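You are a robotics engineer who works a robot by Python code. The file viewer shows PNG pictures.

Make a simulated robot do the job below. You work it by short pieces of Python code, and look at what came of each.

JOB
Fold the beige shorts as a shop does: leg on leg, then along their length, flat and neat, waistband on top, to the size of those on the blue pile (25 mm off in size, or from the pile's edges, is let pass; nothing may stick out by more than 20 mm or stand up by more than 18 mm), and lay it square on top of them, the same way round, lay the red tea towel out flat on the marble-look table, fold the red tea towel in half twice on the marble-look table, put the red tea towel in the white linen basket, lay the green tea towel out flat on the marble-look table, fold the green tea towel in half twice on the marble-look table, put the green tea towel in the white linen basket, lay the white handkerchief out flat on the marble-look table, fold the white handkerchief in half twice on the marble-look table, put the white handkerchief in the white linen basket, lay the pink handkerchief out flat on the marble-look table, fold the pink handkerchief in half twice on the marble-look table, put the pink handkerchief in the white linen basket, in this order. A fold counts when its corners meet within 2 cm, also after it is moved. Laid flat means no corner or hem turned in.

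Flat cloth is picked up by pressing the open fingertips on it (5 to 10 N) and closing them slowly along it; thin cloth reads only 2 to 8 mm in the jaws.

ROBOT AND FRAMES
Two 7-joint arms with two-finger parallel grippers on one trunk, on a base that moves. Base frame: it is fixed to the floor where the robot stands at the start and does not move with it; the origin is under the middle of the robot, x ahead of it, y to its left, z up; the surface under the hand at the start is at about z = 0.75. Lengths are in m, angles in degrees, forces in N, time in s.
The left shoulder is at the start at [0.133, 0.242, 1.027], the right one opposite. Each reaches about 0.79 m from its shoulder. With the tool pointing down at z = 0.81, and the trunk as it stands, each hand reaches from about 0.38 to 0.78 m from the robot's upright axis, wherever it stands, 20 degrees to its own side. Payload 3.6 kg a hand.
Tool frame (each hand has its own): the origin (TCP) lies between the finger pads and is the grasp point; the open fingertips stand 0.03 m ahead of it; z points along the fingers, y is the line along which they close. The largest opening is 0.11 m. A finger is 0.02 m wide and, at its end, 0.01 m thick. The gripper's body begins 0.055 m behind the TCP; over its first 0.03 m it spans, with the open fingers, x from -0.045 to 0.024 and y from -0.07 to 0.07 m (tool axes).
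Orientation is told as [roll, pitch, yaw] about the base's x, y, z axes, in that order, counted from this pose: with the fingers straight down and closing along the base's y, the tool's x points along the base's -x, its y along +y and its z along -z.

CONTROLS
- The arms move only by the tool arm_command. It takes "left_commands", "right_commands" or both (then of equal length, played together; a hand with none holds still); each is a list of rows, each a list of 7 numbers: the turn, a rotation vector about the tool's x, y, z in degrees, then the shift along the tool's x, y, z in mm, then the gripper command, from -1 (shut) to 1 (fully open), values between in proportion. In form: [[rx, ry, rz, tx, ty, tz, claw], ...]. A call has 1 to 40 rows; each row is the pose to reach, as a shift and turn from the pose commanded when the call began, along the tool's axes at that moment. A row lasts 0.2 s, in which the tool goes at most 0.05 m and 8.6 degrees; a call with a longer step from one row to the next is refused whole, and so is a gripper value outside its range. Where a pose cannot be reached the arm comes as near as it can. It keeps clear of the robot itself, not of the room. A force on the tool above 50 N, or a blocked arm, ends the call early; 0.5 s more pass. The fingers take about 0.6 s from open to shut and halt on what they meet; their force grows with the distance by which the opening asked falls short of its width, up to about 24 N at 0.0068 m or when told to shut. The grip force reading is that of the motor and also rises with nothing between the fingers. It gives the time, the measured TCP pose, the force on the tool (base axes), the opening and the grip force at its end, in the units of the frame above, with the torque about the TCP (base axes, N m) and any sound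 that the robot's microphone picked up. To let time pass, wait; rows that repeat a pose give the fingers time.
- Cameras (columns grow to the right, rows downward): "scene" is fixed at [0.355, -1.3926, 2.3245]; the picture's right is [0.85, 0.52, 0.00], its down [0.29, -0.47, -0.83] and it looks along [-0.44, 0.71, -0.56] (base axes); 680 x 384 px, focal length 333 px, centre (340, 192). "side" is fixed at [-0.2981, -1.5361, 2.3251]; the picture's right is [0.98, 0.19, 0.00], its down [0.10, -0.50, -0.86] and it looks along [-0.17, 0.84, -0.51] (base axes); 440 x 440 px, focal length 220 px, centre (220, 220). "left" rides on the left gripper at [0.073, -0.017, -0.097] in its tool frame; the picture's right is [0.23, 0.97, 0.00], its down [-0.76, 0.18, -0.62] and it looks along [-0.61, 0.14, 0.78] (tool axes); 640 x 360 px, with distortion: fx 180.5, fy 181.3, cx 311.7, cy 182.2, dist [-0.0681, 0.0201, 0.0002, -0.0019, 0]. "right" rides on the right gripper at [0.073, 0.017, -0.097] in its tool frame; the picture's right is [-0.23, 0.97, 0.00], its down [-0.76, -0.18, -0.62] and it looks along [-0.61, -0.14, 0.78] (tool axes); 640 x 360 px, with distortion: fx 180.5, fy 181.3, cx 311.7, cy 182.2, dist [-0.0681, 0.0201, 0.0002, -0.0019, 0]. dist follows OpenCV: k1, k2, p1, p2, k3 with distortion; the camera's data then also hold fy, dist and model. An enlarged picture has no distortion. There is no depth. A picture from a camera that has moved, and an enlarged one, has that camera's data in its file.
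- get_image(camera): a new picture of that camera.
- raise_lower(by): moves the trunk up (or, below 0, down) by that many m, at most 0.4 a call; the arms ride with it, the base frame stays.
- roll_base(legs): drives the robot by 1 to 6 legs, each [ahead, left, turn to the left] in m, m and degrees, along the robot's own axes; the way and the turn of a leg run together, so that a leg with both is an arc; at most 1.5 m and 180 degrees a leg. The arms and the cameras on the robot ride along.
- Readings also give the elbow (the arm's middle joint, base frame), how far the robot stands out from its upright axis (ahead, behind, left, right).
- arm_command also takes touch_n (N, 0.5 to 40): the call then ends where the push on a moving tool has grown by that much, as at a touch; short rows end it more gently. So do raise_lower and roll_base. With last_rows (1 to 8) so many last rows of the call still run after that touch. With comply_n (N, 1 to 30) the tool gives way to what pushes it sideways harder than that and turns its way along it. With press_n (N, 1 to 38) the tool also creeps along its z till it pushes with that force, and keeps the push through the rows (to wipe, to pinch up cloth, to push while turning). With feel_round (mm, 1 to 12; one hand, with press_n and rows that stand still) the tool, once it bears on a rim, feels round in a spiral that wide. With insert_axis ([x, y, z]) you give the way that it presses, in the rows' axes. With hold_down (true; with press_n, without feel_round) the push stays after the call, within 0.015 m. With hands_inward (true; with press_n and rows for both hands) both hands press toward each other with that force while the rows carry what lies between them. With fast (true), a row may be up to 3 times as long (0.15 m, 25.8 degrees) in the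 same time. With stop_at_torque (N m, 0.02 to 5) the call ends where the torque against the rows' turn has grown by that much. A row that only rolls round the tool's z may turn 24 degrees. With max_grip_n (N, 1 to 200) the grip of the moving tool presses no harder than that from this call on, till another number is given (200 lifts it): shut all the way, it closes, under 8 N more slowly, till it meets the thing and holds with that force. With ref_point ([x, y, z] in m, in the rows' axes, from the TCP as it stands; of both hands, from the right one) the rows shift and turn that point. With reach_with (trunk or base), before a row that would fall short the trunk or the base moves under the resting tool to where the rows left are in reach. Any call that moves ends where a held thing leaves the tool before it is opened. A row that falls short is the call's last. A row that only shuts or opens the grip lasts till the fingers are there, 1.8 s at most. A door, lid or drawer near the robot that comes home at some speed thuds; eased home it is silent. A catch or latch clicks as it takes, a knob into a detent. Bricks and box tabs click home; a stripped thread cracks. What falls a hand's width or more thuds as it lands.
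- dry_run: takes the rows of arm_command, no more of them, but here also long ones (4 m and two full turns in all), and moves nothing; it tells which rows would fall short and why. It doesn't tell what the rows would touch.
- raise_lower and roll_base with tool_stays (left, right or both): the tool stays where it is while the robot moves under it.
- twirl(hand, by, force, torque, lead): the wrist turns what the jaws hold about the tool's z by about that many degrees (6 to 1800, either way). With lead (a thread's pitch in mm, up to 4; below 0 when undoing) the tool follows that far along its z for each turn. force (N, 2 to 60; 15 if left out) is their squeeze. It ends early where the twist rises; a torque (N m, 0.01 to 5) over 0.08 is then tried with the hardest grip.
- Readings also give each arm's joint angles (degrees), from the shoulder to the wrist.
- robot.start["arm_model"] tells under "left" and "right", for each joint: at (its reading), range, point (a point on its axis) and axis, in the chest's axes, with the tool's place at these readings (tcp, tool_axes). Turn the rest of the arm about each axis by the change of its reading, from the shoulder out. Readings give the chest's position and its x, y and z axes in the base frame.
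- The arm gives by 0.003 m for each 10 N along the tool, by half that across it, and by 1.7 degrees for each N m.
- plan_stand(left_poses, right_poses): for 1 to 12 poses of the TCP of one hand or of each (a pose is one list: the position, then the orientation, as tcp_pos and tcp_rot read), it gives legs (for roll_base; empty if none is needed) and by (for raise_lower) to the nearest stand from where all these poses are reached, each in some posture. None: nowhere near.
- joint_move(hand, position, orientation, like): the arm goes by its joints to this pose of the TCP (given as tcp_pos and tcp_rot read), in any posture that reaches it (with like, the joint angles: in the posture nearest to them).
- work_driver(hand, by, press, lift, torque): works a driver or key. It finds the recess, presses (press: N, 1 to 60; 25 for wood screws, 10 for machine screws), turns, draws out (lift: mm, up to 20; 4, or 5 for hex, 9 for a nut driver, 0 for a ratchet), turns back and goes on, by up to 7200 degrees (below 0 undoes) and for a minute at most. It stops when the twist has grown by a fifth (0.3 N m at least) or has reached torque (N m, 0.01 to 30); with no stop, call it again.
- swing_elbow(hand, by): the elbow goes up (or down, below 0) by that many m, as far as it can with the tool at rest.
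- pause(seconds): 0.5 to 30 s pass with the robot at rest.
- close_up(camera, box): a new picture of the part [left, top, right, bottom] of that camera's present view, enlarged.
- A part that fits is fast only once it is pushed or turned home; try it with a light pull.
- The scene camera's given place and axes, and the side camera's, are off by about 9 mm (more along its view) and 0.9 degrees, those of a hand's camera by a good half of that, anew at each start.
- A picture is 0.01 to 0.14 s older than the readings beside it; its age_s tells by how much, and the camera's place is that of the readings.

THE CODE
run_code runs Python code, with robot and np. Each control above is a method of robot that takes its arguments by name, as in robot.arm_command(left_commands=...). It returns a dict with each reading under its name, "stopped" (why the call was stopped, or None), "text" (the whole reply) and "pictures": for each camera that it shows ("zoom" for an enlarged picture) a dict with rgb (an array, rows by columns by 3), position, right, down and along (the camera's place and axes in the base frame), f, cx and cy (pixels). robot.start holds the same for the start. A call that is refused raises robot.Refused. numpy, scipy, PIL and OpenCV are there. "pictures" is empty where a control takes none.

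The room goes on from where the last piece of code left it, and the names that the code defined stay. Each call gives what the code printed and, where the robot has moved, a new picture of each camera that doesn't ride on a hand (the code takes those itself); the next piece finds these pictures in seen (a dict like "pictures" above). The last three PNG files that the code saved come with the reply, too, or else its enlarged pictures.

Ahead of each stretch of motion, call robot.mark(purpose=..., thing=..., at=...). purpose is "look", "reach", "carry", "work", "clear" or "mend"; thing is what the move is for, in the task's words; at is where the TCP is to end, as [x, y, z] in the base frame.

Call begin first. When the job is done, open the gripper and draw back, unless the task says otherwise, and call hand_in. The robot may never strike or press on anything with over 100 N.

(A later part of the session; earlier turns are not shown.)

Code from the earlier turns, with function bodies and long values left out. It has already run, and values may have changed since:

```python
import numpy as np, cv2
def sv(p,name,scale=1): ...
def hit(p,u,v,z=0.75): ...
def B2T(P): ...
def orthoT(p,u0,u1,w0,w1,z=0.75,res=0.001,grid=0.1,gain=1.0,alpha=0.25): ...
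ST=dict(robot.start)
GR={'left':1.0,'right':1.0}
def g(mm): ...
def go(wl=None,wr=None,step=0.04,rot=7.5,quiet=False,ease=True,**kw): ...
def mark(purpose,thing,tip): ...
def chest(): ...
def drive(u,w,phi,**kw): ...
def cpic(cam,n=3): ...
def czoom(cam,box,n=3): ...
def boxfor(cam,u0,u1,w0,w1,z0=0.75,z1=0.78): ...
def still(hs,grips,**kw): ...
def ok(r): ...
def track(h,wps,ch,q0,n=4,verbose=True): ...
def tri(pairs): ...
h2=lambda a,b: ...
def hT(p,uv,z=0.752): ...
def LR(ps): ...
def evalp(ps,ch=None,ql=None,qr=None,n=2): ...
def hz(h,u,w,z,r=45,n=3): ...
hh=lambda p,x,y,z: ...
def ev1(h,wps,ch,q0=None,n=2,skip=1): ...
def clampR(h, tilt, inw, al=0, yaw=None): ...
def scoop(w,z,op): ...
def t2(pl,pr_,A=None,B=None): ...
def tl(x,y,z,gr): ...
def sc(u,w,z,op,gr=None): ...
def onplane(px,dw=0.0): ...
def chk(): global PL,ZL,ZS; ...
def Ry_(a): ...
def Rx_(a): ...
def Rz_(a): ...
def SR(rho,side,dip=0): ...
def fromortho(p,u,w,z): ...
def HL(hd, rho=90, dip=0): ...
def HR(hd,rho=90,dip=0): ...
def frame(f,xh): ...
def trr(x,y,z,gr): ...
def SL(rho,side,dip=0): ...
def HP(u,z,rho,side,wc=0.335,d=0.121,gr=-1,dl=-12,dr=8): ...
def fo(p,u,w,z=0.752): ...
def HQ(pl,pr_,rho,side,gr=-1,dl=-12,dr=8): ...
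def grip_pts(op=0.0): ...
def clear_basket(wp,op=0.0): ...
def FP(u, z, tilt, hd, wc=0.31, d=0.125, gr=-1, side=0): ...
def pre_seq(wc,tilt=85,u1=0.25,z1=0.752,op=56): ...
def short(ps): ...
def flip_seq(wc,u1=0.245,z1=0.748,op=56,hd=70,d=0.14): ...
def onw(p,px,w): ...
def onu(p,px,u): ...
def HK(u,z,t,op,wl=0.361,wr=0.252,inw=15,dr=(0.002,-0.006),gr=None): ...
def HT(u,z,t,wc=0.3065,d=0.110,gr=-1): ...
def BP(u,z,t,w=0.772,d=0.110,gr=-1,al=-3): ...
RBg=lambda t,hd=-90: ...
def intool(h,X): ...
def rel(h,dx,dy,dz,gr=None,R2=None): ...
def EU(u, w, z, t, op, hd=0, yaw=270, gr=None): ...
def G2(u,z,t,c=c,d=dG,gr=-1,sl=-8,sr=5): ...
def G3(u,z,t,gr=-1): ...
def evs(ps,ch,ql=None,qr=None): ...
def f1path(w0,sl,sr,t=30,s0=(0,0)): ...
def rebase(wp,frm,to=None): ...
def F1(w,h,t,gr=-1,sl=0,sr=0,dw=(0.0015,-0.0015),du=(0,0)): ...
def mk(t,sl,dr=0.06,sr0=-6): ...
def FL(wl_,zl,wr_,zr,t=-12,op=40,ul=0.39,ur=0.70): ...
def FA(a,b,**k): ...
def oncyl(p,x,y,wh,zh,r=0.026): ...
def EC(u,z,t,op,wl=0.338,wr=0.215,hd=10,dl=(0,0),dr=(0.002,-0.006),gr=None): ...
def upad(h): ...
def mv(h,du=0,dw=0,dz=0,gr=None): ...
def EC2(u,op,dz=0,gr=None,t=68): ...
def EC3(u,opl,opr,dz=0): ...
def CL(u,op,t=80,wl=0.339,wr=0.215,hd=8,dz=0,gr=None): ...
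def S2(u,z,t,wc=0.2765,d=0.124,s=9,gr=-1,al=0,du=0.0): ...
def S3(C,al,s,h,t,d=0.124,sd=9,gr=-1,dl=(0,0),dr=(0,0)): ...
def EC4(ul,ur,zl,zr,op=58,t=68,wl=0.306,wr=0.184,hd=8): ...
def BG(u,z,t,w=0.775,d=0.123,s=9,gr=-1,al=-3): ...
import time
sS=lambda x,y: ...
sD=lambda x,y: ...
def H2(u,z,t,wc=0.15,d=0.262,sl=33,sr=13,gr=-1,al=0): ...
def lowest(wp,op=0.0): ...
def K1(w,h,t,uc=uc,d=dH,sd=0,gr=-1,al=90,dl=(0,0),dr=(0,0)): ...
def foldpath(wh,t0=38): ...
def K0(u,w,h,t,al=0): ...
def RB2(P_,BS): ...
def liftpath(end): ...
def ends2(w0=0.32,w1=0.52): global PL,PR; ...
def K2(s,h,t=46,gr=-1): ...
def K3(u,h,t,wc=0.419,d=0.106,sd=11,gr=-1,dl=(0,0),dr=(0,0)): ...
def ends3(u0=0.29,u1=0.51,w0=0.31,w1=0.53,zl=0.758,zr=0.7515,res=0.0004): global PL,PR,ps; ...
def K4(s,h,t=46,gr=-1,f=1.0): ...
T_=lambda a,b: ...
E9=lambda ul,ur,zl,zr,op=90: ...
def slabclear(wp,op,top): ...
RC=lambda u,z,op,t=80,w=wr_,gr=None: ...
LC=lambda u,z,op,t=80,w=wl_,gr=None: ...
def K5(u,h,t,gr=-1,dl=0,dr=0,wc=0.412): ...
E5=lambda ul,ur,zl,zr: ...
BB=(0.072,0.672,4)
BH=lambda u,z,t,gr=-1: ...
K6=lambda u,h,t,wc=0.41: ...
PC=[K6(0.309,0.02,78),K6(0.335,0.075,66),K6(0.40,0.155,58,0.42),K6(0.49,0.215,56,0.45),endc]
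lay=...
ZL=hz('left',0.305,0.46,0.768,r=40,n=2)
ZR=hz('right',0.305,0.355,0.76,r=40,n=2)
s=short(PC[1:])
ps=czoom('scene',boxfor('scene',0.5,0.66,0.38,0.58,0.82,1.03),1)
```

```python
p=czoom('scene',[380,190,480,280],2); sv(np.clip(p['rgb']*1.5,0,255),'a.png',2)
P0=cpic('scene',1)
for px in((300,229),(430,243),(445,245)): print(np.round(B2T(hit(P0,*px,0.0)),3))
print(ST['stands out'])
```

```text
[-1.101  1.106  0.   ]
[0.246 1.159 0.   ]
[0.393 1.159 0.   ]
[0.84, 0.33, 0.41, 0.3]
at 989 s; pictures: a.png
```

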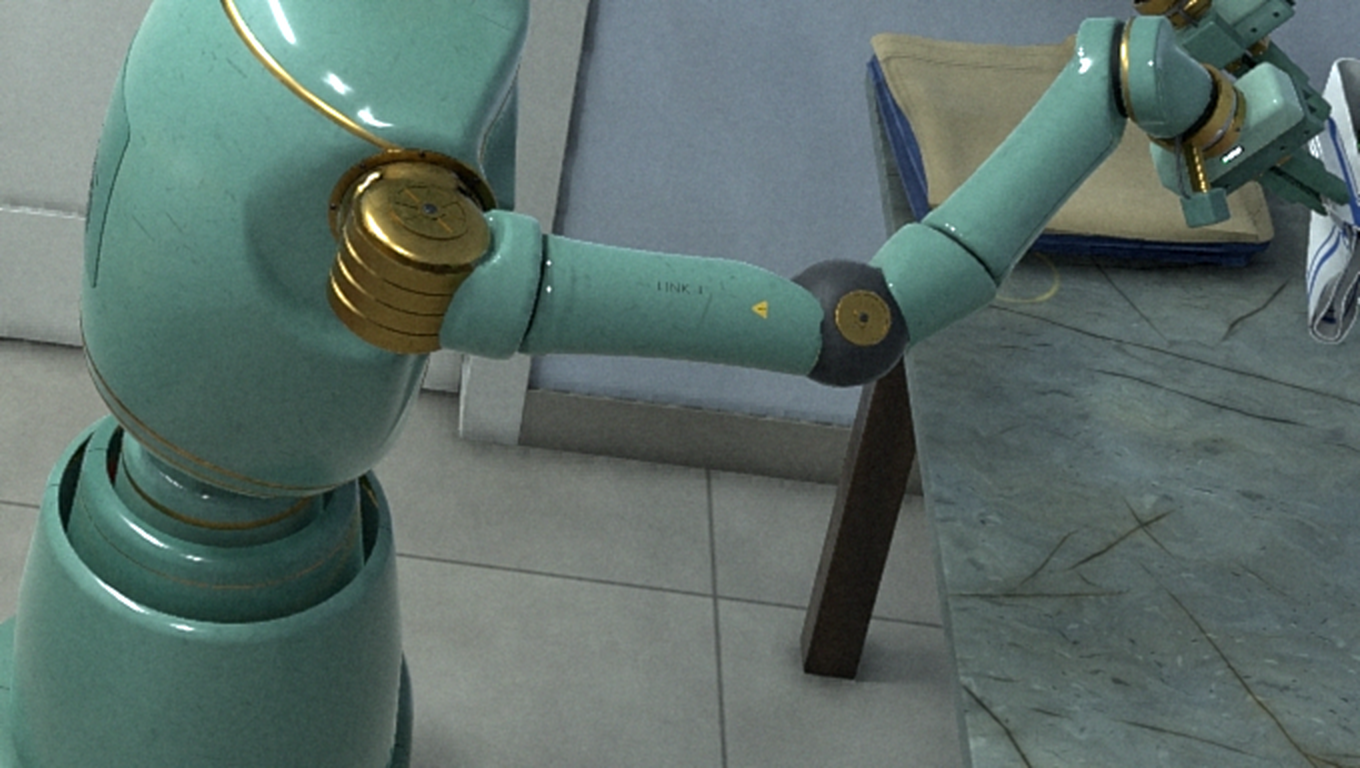

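```python
print(np.round(hT(p,(700,466),0.0),3),np.round(hT(p,(530,446),0.0),3),np.round(hT(p,(910,492),0.0),3))
BB=(0.072,0.655,5)
mark('carry','folded white handkerchief',(0.89,0.82,1.0))
drive(*BB)
time.sleep(1.5)
PL=cpic('left',2); PR=cpic('right',2); sv(np.clip(np.vstack([PL['rgb'],PR['rgb']])*1.2,0,255),'c.png',1.5)
ps=czoom('scene',boxfor('scene',0.68,1.02,0.64,0.9,0.76,1.0),2); sv(np.clip(ps['rgb']*1.2,0,255),'b.png',2)
a=orthoT(PR,0.68,1.02,0.63,0.91,z=0.772,res=0.0005,grid=0.02,gain=1.3); b=orthoT(PL,0.68,1.02,0.63,0.91,z=0.778,res=0.0005,grid=0.02,gain=1.3); sv(np.hstack([b,a]),'a.png',1.3)
```

```text
[0.269 1.14  0.   ] [0.073 1.135 0.   ] [0.507 1.143 0.   ]
  >> stops so far: 1
left tip [0.8882 0.8181 1.0028] rot [56.7, -7.5, -82.7] F [1.2, 0.2, -1.8] w 0.005 gf 4.6 elb [0.464 1.022 1.106] q [124.4, 22.3, -101.2, 64.7, 91.9, -45.5, -38.5]
right tip [0.886  0.7211 0.9972] rot [-56.6, -7.1, 119.3] F [-0.3, 0.5, -1.3] w 0.0043 gf 24.2 elb [0.528 0.486 0.994] q [98.3, -2.5, -47.0, 58.3, 46.4, -85.2, -22.1]
t 996.3 base [0.07  0.656] 4.8 chest [0.184 0.665 1.034] stopped None
at 996 s; pictures: scene, side, c.png, b.png, a.png
```

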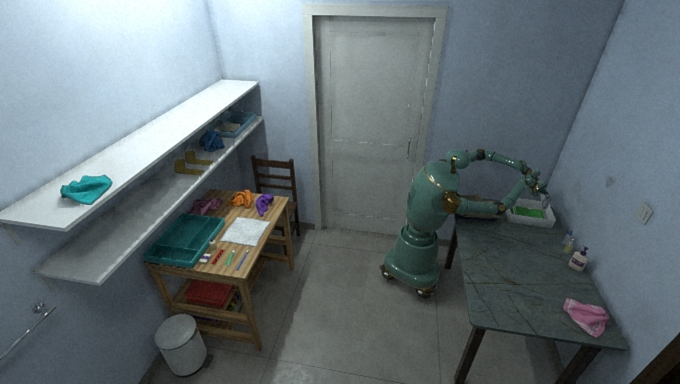

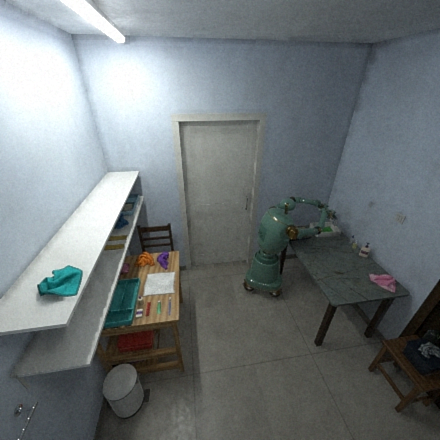

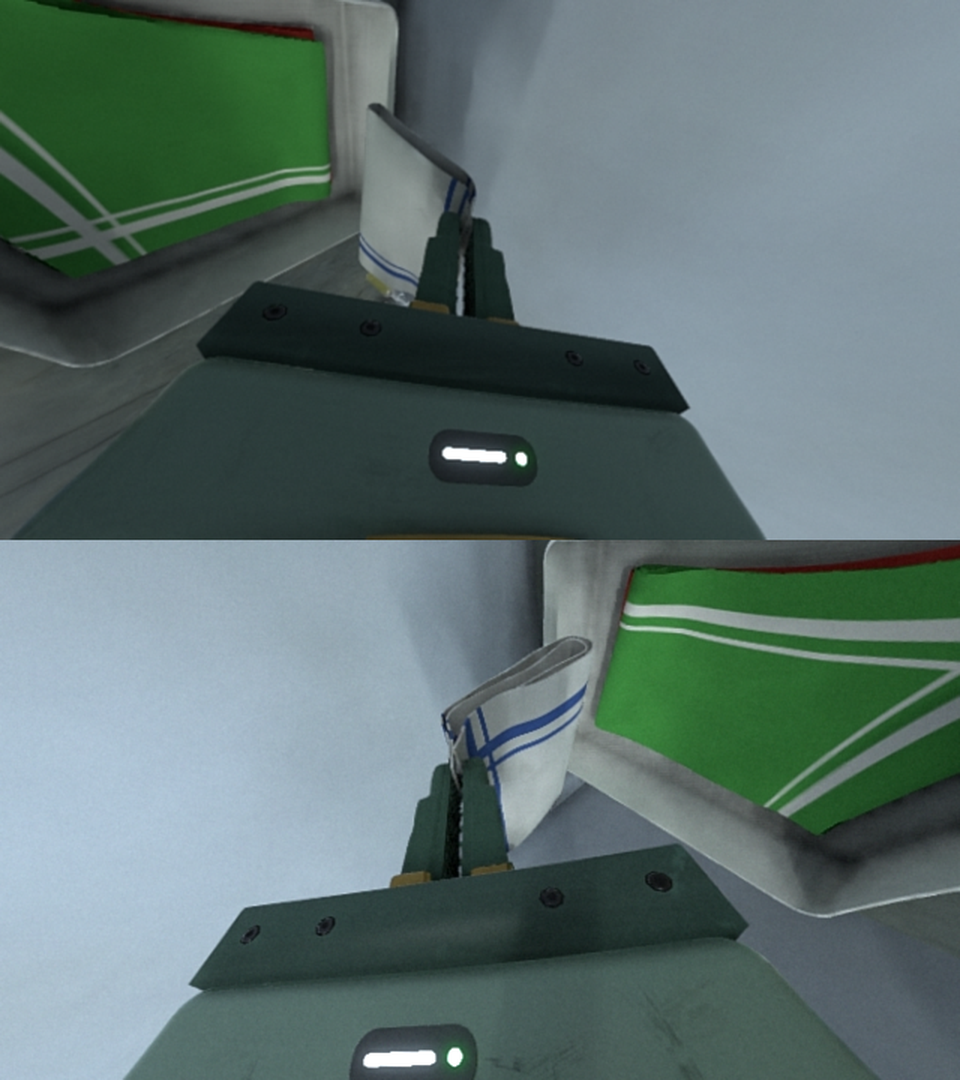

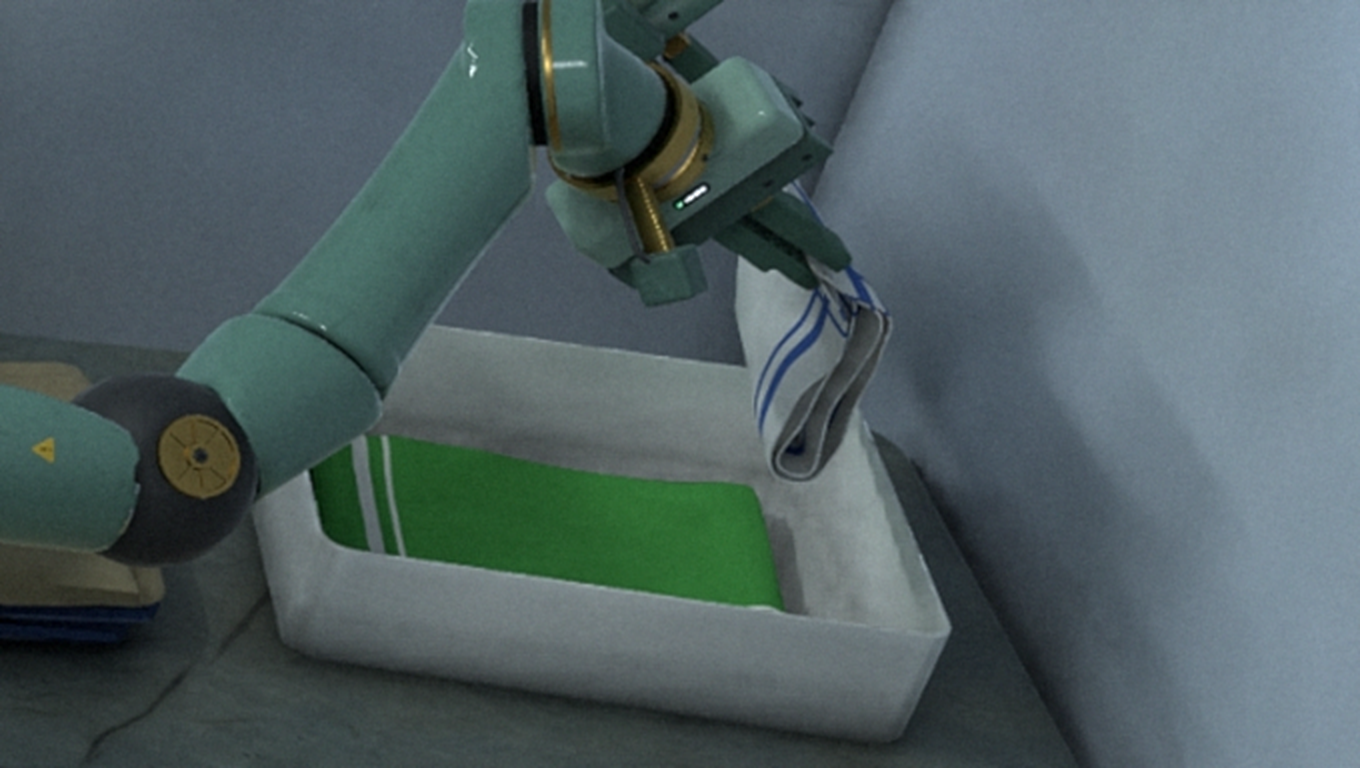

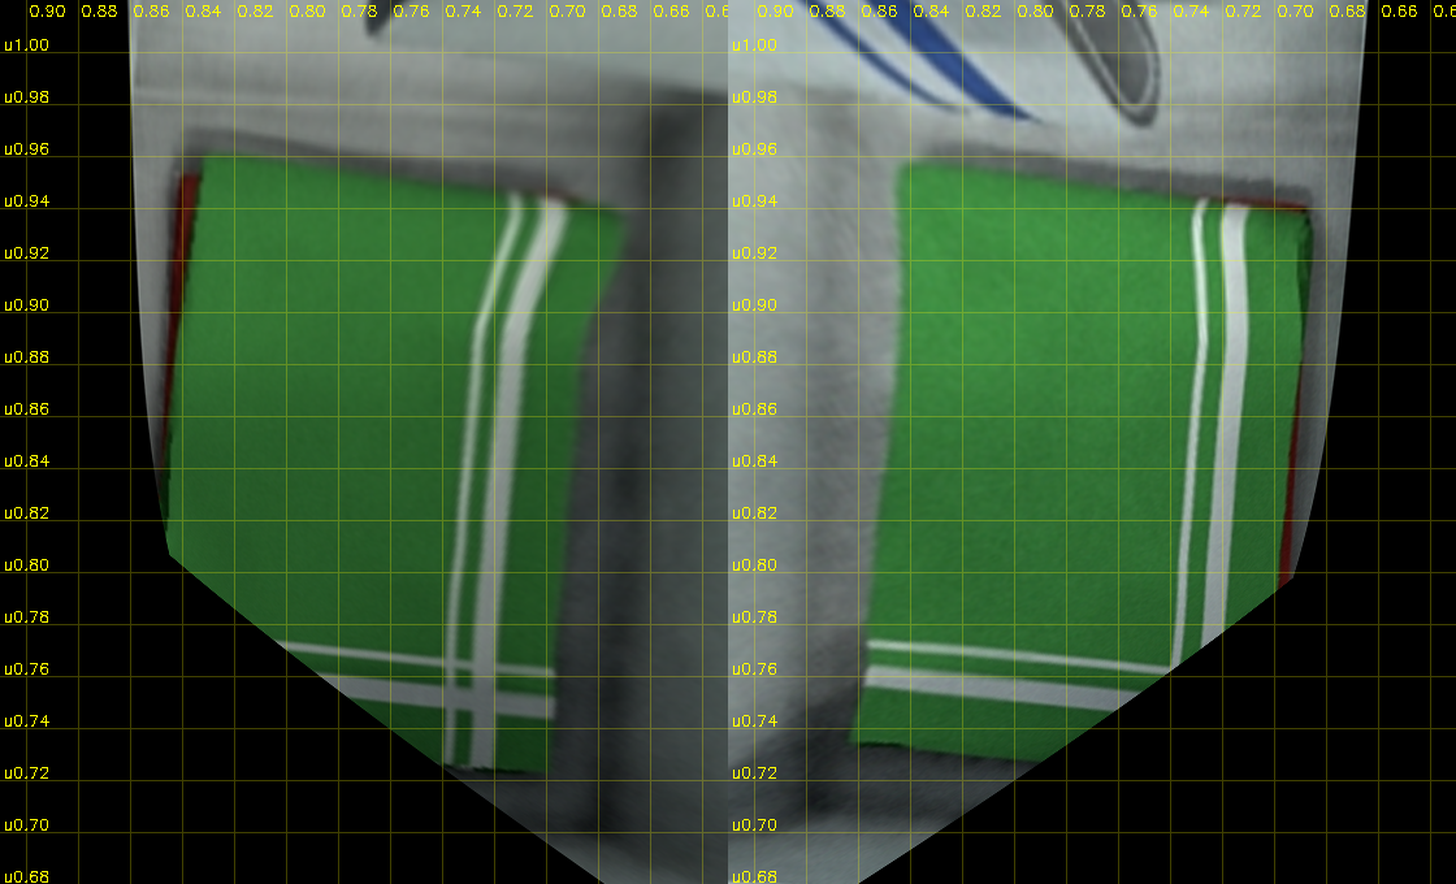

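```python
print(tri([(PR,(588/1.5,(643-540)/1.5)),(ps,h2(793,479))]))
BH=lambda u,z,t,gr=-1:BG(u,z,t,w=0.779,d=0.099,s=13,gr=gr,al=-4)
lay=[BH(0.918,0.965,59),BH(0.924,0.922,60),BH(0.90,0.904,55),BH(0.866,0.888,47),BH(0.836,0.862,38),BH(0.816,0.83,31),BH(0.808,0.80,27)]
print([(clear_basket(a,0.016),clear_basket(b,0.016)) for a,b in lay])
print(short(lay),evalp(lay))
o=track('left',[p[0] for p in lay],chest(),ST['left_joint angles'],n=1,verbose=False); print([np.round(B2T(x[3][3]),3) for x in o])
o=track('right',[p[1] for p in lay],chest(),ST['right_joint angles'],n=1,verbose=False); print([np.round(B2T(x[3][3]),3) for x in o])
```

```text
(array([0.9076, 0.7035, 0.8709]), array([1.5, 1.5]))
[((125, 216), (121, 207)), ((80, 188), (77, 179)), ((71, 168), (68, 159)), ((64, 151), (67, 140)), ((46, 127), (56, 117)), ((33, 103), (35, 93)), ((17, 87), (12, 77))]
(9, '--', 'every row is in reach')  l e0.000/0 marg [49, 41, 42, 51, 53, 106, 120] minelbz 1.04 r e0.000/0 marg [72, 18, 93, 45, 105, 64, 149] minelbz 0.91 gap 0.143
[array([0.477, 1.005, 1.072]), array([0.48 , 1.002, 1.05 ]), array([0.474, 1.018, 1.054]), array([0.467, 1.033, 1.063]), array([0.465, 1.038, 1.063]), array([0.467, 1.036, 1.055]), array([0.47 , 1.03 , 1.041])]
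[array([0.524, 0.501, 0.991]), array([0.521, 0.499, 0.97 ]), array([0.52 , 0.491, 0.954]), array([0.517, 0.487, 0.942]), array([0.513, 0.489, 0.931]), array([0.509, 0.492, 0.92 ]), array([0.505, 0.494, 0.912])]
at 996 s; pictures: scene, side
```

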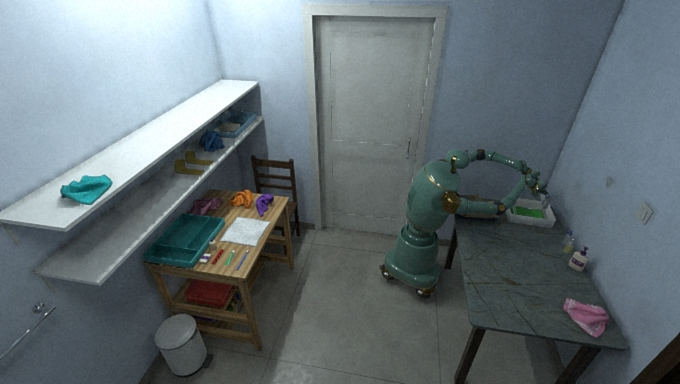

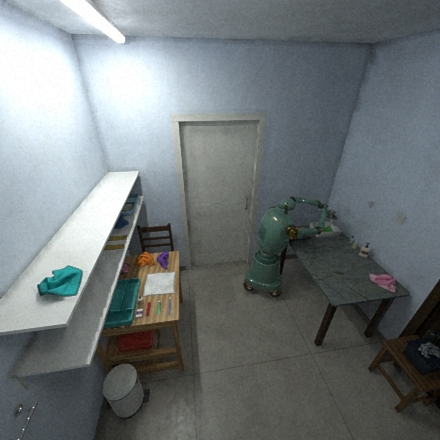

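```python
lay=[BH(0.908,0.96,58),BH(0.912,0.917,58),BH(0.886,0.903,53),BH(0.852,0.884,45),BH(0.824,0.857,36),BH(0.806,0.826,29),BH(0.799,0.801,25)]
cb=[(clear_basket(a,0.016),clear_basket(b,0.016)) for a,b in lay]; print(cb)
s=short(lay); assert s[1]=='--' and min(min(a[0],b[0]) for a,b in cb)>=9
mark('carry','folded white handkerchief into the basket',(0.799,0.83,0.804))
go(*LR(lay),step=0.018,rot=4.5)
PL=cpic('left',2); PR=cpic('right',2); sv(np.clip(np.vstack([PL['rgb'],PR['rgb']])*1.3,0,255),'c.png',1.5)
ps=czoom('scene',boxfor('scene',0.70,1.0,0.66,0.88,0.76,0.85),2); sv(np.clip(ps['rgb']*1.2,0,255),'b.png',2)
```

```text
[((122, 208), (118, 199)), ((79, 179), (76, 171)), ((74, 162), (71, 152)), ((61, 142), (67, 132)), ((43, 118), (54, 107)), ((32, 96), (34, 85)), ((22, 83), (16, 72))]
  >> left joints allow a turn about the tool's z of: [130.0, -240.0] | right joints allow a turn about the tool's z of: [200.0, -160.0] | stops so far: 1
left tip [0.8018 0.8304 0.803 ] rot [25.4, -11.6, -79.5] F [0.6, -0.4, -0.5] w 0.005 gf 4.6 elb [0.469 1.032 1.045] q [113.0, 24.0, -105.1, 66.7, 113.1, -60.7, -42.9]
right tip [0.7957 0.7325 0.7985] rot [-25.5, -11.9, 111.7] F [-0.5, 1.0, -1.0] w 0.0043 gf 24.0 elb [0.503 0.496 0.909] q [81.6, -4.9, -43.4, 60.4, 60.7, -103.1, -10.3]
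t 999.9 base [0.07  0.656] 4.8 chest [0.184 0.665 1.035] stopped None
at 1000 s; pictures: scene, side, c.png, b.png
```

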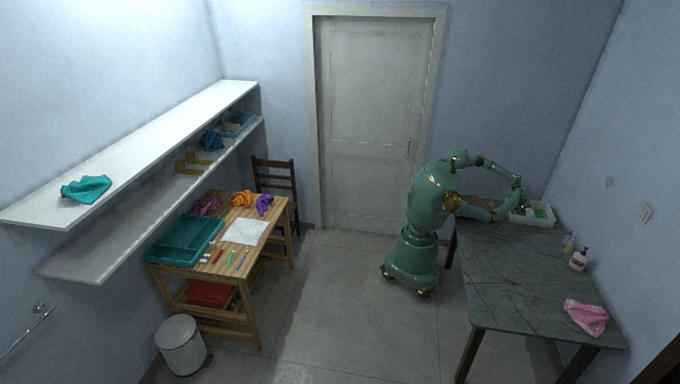

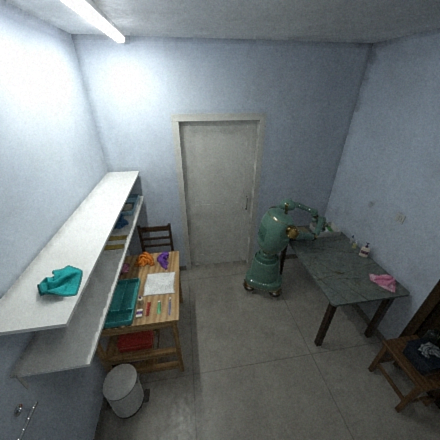

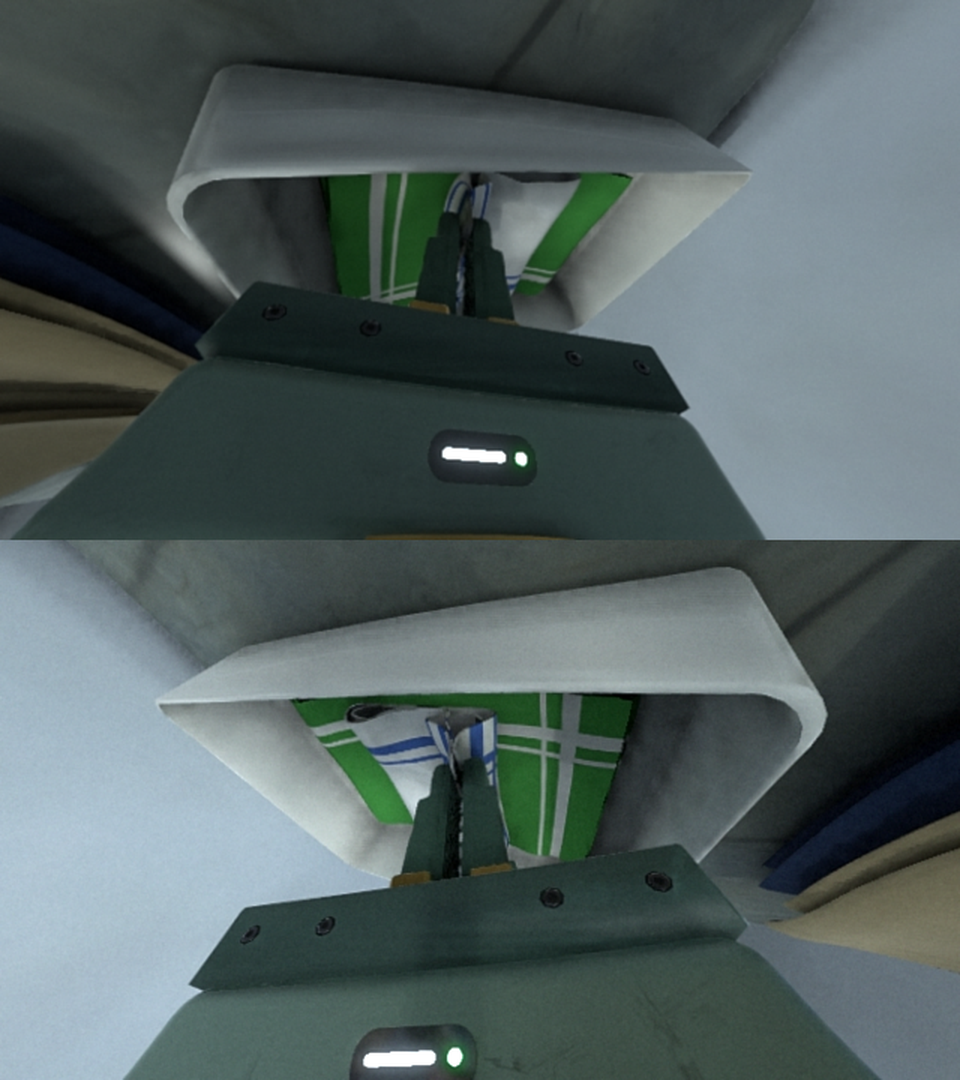

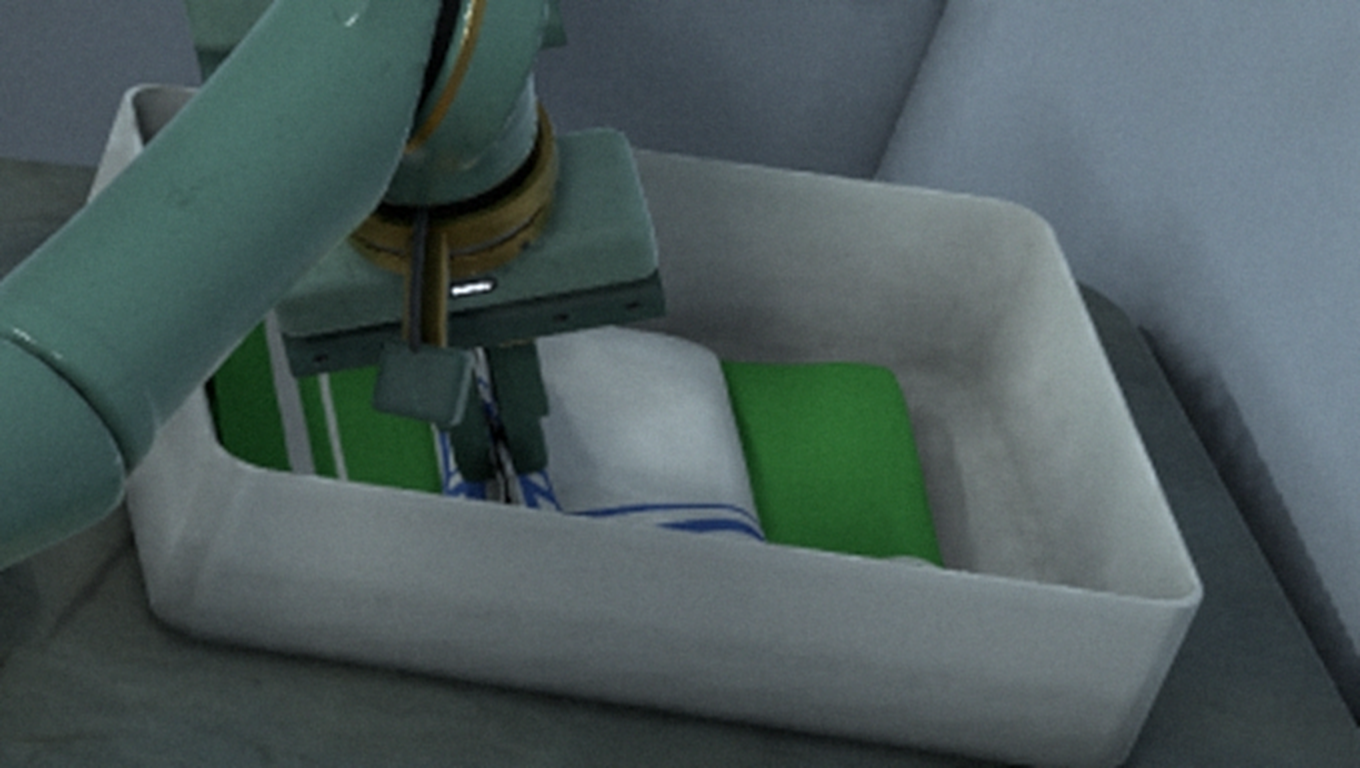

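```python
ZR=hz('right',0.82,0.715,0.785,r=45,n=3); sv(np.clip(ZR['rgb']*1.6,0,255),'a.png',2)
ZL=hz('left',0.82,0.83,0.79,r=45,n=3); sv(np.clip(ZL['rgb']*1.8,0,255),'b.png',2)
pd=czoom('side',boxfor('side',0.72,0.96,0.68,0.86,0.77,0.82),3); sv(np.clip(pd['rgb']*1.4,0,255),'c.png',2)
```

```text
at 1000 s; pictures: a.png, b.png, c.png
```

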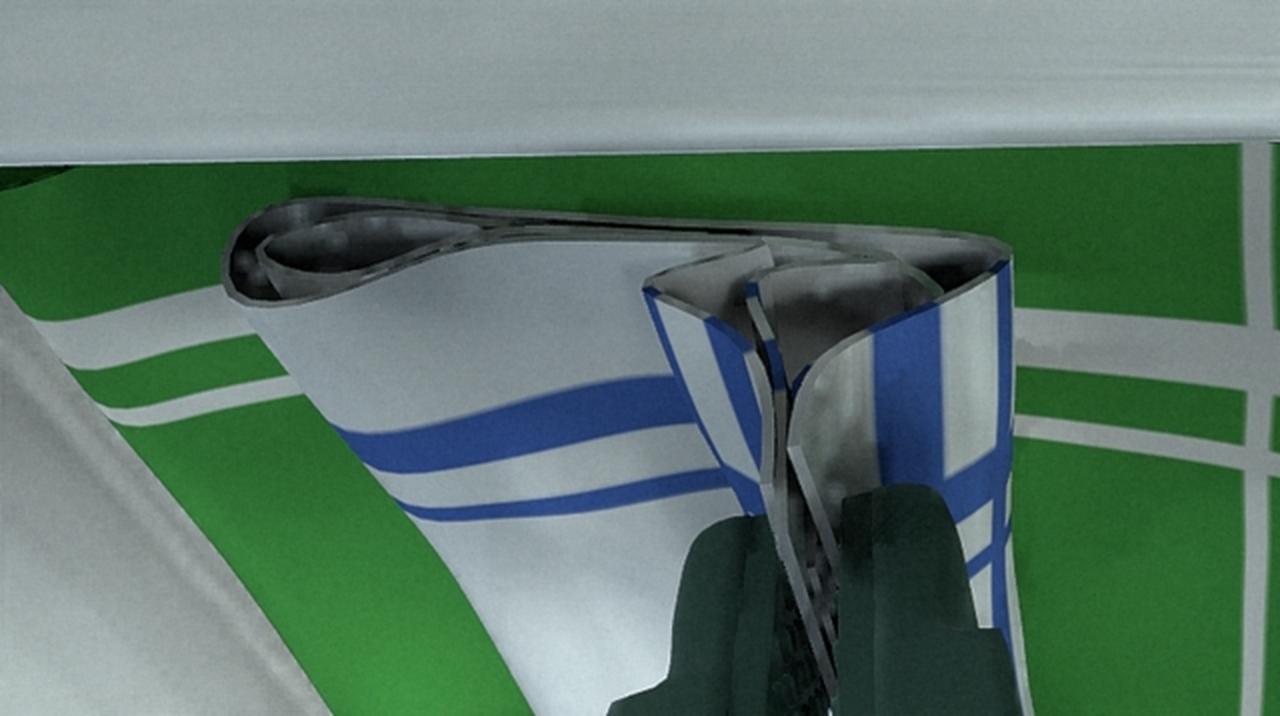

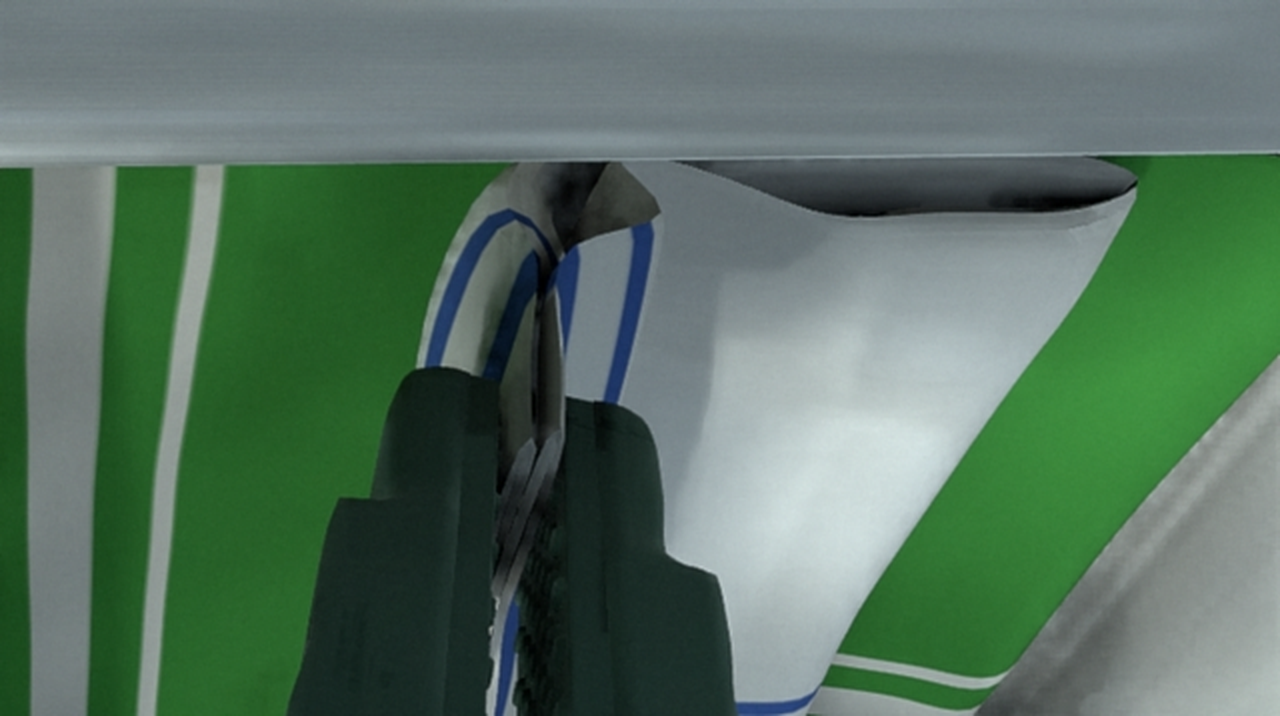

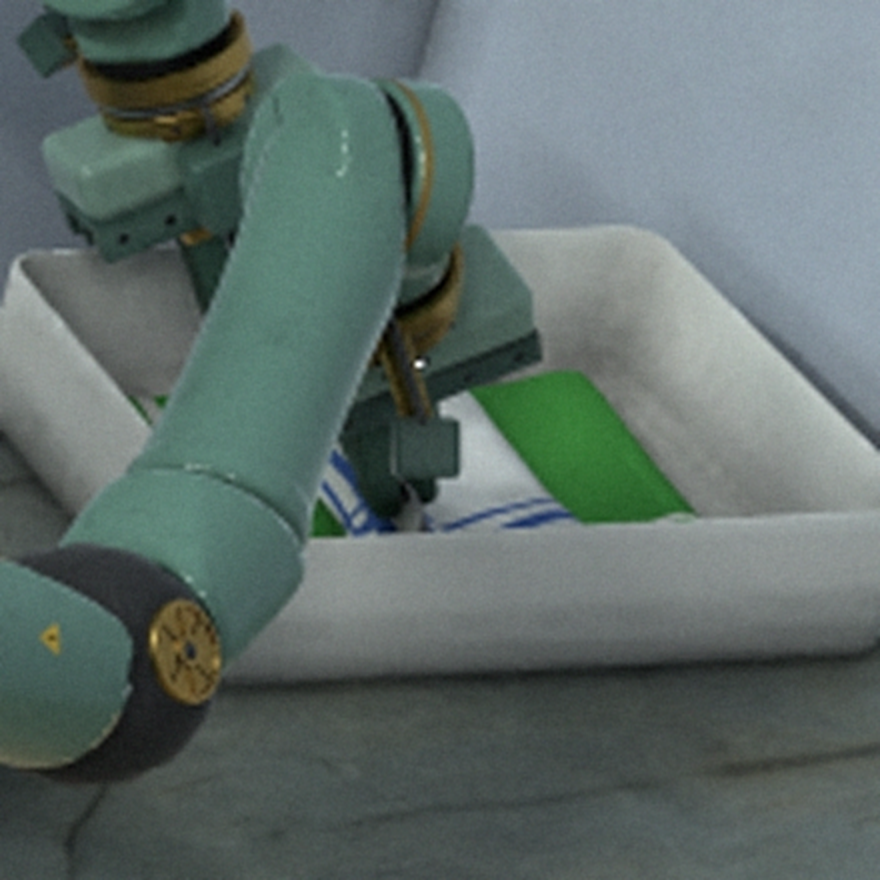

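```python
lay=[BH(0.789,0.822,23),BH(0.77,0.824,20),BH(0.757,0.812,18),BH(0.753,0.799,17)]
cb=[(clear_basket(a,0.016),clear_basket(b,0.016)) for a,b in lay]; print(cb)
s=short(lay); print(s,evalp(lay)); assert s[1]=='--' and min(min(a[0],b[0]) for a,b in cb)>=9
mark('carry','folded white handkerchief into the basket',(0.753,0.83,0.802))
go(*LR(lay),step=0.012,rot=4)
ZR=hz('right',0.79,0.715,0.785,r=50,n=2); sv(np.clip(ZR['rgb']*1.6,0,255),'a.png',2)
ZL=hz('left',0.79,0.83,0.79,r=50,n=2); sv(np.clip(ZL['rgb']*1.8,0,255),'b.png',2)
ps=czoom('scene',boxfor('scene',0.70,1.0,0.66,0.88,0.76,0.85),2); sv(np.clip(ps['rgb']*1.2,0,255),'c.png',2)
```

```text
[((32, 90), (40, 78)), ((33, 83), (34, 72)), ((21, 69), (19, 58)), ((14, 59), (12, 47))]
(3, '--', 'every row is in reach')  l e0.000/0 marg [53, 47, 40, 66, 44, 96, 130] minelbz 1.05 r e0.000/0 marg [87, 17, 104, 59, 93, 46, 163] minelbz 0.90 gap 0.144
  >> left joints allow a turn about the tool's z of: [140.0, -230.0] | right joints allow a turn about the tool's z of: [190.0, -170.0] | stops so far: 1
left tip [0.7557 0.8339 0.8022] rot [17.5, -12.5, -77.9] F [0.8, -1.1, -0.5] w 0.005 gf 4.2 elb [0.461 1.05  1.054] q [114.8, 27.5, -105.3, 74.1, 118.7, -68.7, -37.1]
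right tip [0.7505 0.735  0.7955] rot [-17.7, -12.2, 109.9] F [-0.5, 1.6, -1.1] w 0.0043 gf 24.3 elb [0.496 0.496 0.894] q [78.4, -5.5, -40.6, 67.3, 69.8, -117.7, -0.3]
t 1001.9 base [0.07  0.656] 4.8 chest [0.184 0.665 1.035] stopped None
at 1002 s; pictures: scene, side, a.png, b.png, c.png
```

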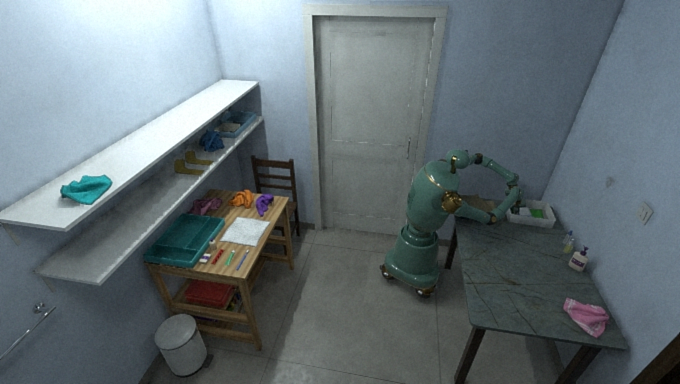

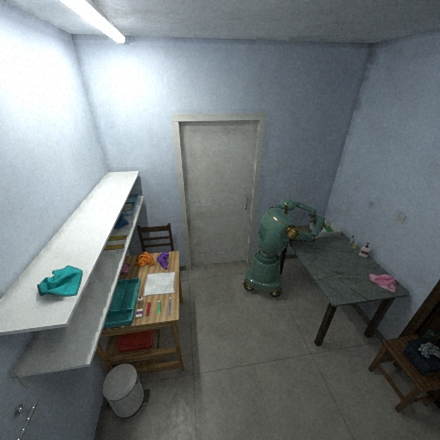

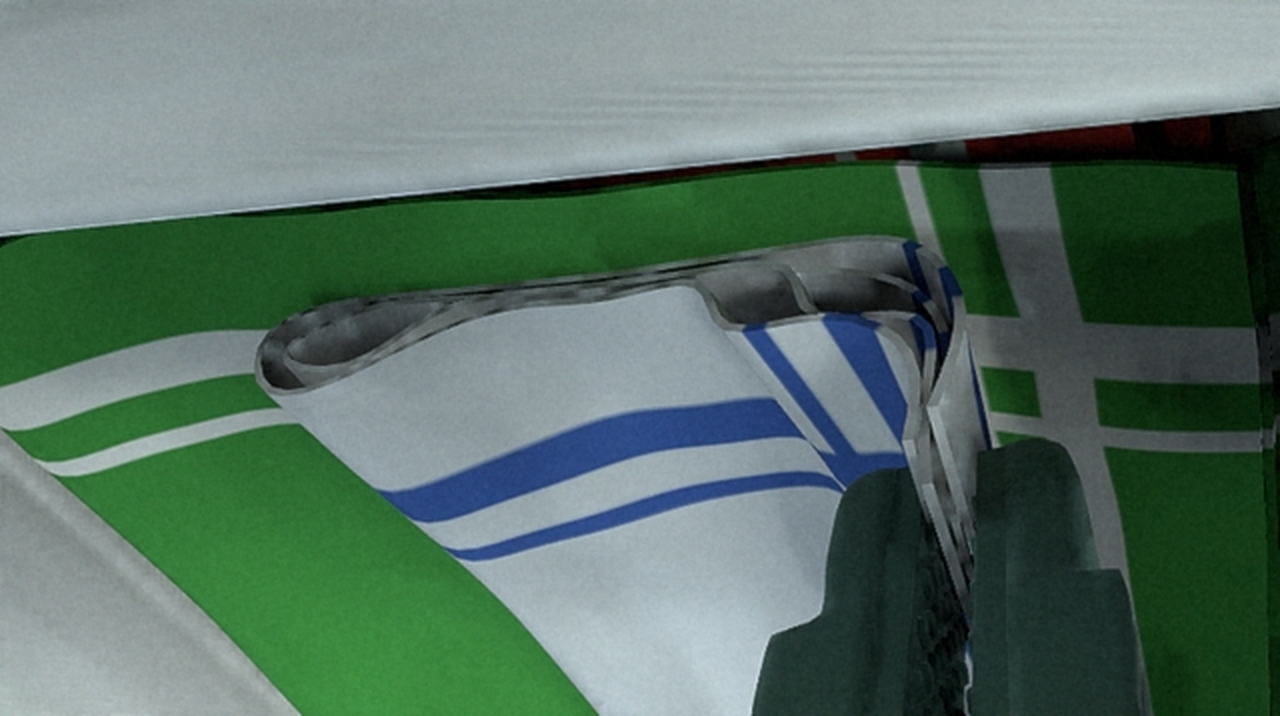

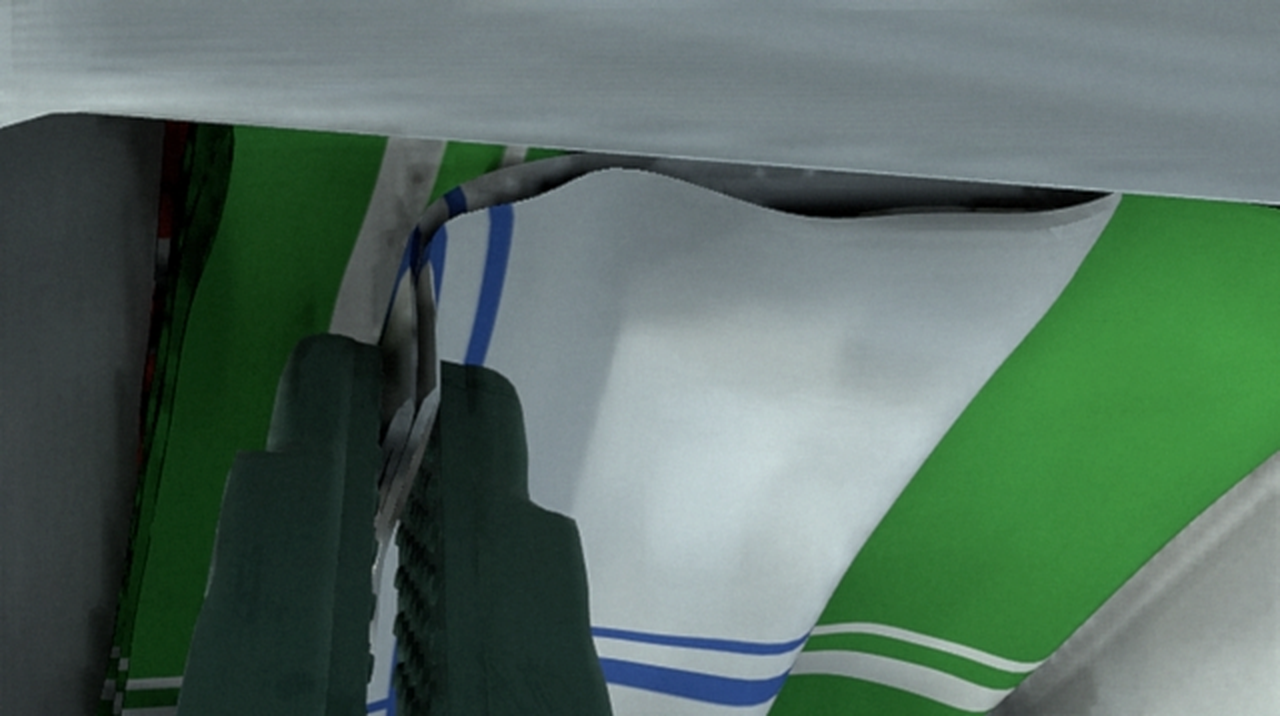

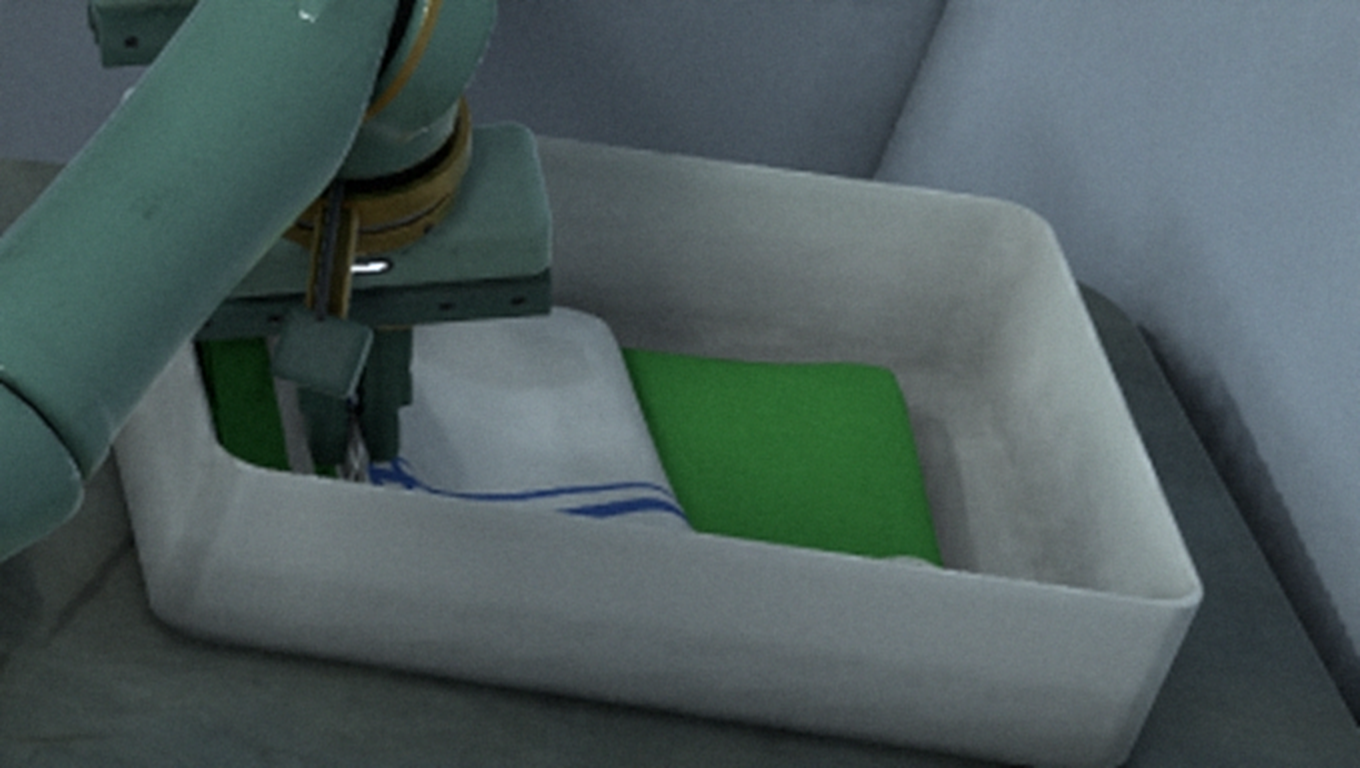

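```python
rl=[BH(0.748,0.804,16,g(15)),BH(0.739,0.815,15,g(15)),BH(0.731,0.835,15,g(15)),BH(0.735,0.89,20,g(18))]
cb=[(clear_basket(a,0.016),clear_basket(b,0.016)) for a,b in rl]; print(cb)
s=short(rl); print(s,evalp(rl))
```

```text
[((11, 61), (9, 50)), ((9, 68), (4, 59)), ((11, 85), (7, 76)), ((63, 118), (57, 108))]
(4, '--', 'every row is in reach')  l e0.000/0 marg [45, 51, 42, 62, 41, 89, 135] minelbz 1.06 r e0.000/0 marg [85, 16, 107, 65, 82, 28, 158] minelbz 0.90 gap 0.143
at 1002 s; pictures: scene, side
```

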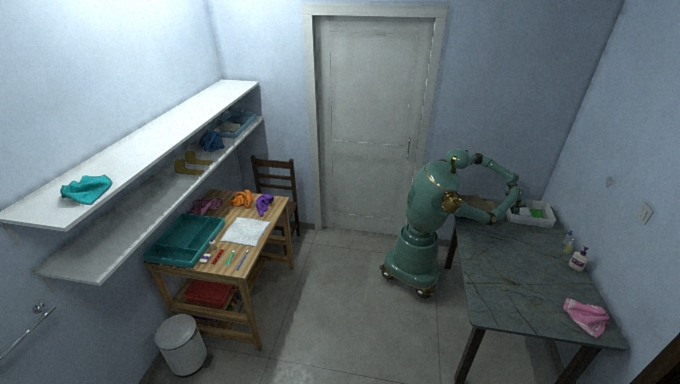

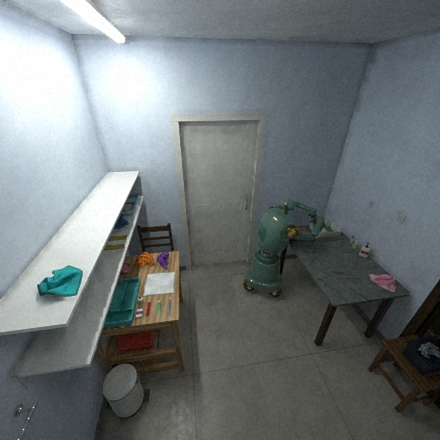

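```python
rl=[BH(0.748,0.804,15,g(15)),BH(0.742,0.816,13,g(15)),BH(0.738,0.838,13,g(15)),BH(0.745,0.895,22,g(18))]
cb=[(clear_basket(a,0.016),clear_basket(b,0.016)) for a,b in rl]; print(cb)
s=short(rl); assert s[1]=='--' and min(min(a[0],b[0]) for a,b in cb)>=8
mark('clear','white handkerchief',(0.745,0.83,0.898))
still(['left','right'],[g(15),g(15)])
go(*LR(rl),step=0.012,rot=4)
time.sleep(1)
ZR=hz('right',0.775,0.745,0.78,r=50,n=3); sv(np.clip(ZR['rgb']*1.5,0,255),'a.png',2)
ZL=hz('left',0.775,0.81,0.785,r=50,n=3); sv(np.clip(ZL['rgb']*1.7,0,255),'b.png',2)
ps=czoom('scene',boxfor('scene',0.70,1.0,0.66,0.88,0.76,0.85),2); sv(np.clip(ps['rgb']*1.2,0,255),'c.png',2)
```

```text
[((11, 63), (10, 52)), ((12, 74), (8, 64)), ((18, 93), (15, 84)), ((70, 128), (64, 119))]
  >> left_mean force: [0.4, 0.03, -0.55] | right_mean force: [0.0, 0.37, -1.23] | left joints allow a turn about the tool's z of: [140.0, -230.0] | right joints allow a turn about the tool's z of: [190.0, -170.0] | stops so far: 1
  >> left joints allow a turn about the tool's z of: [150.0, -230.0] | right joints allow a turn about the tool's z of: [170.0, -180.0] | stops so far: 1
left tip [0.7478 0.8344 0.8982] rot [22.5, -12.2, -78.8] F [0.2, 0.7, -0.7] w 0.0181 gf 0.0 elb [0.441 1.066 1.106] q [125.7, 31.2, -104.8, 81.5, 122.1, -72.5, -32.1]
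right tip [0.7424 0.735  0.8921] rot [-22.2, -12.0, 110.9] F [-0.2, -0.1, -1.0] w 0.0183 gf 0.0 elb [0.51  0.502 0.931] q [85.7, -6.5, -38.0, 73.8, 79.7, -133.4, 11.6]
t 1005.2 base [0.07  0.656] 4.8 chest [0.184 0.665 1.035] stopped None
at 1005 s; pictures: scene, side, a.png, b.png, c.png
```

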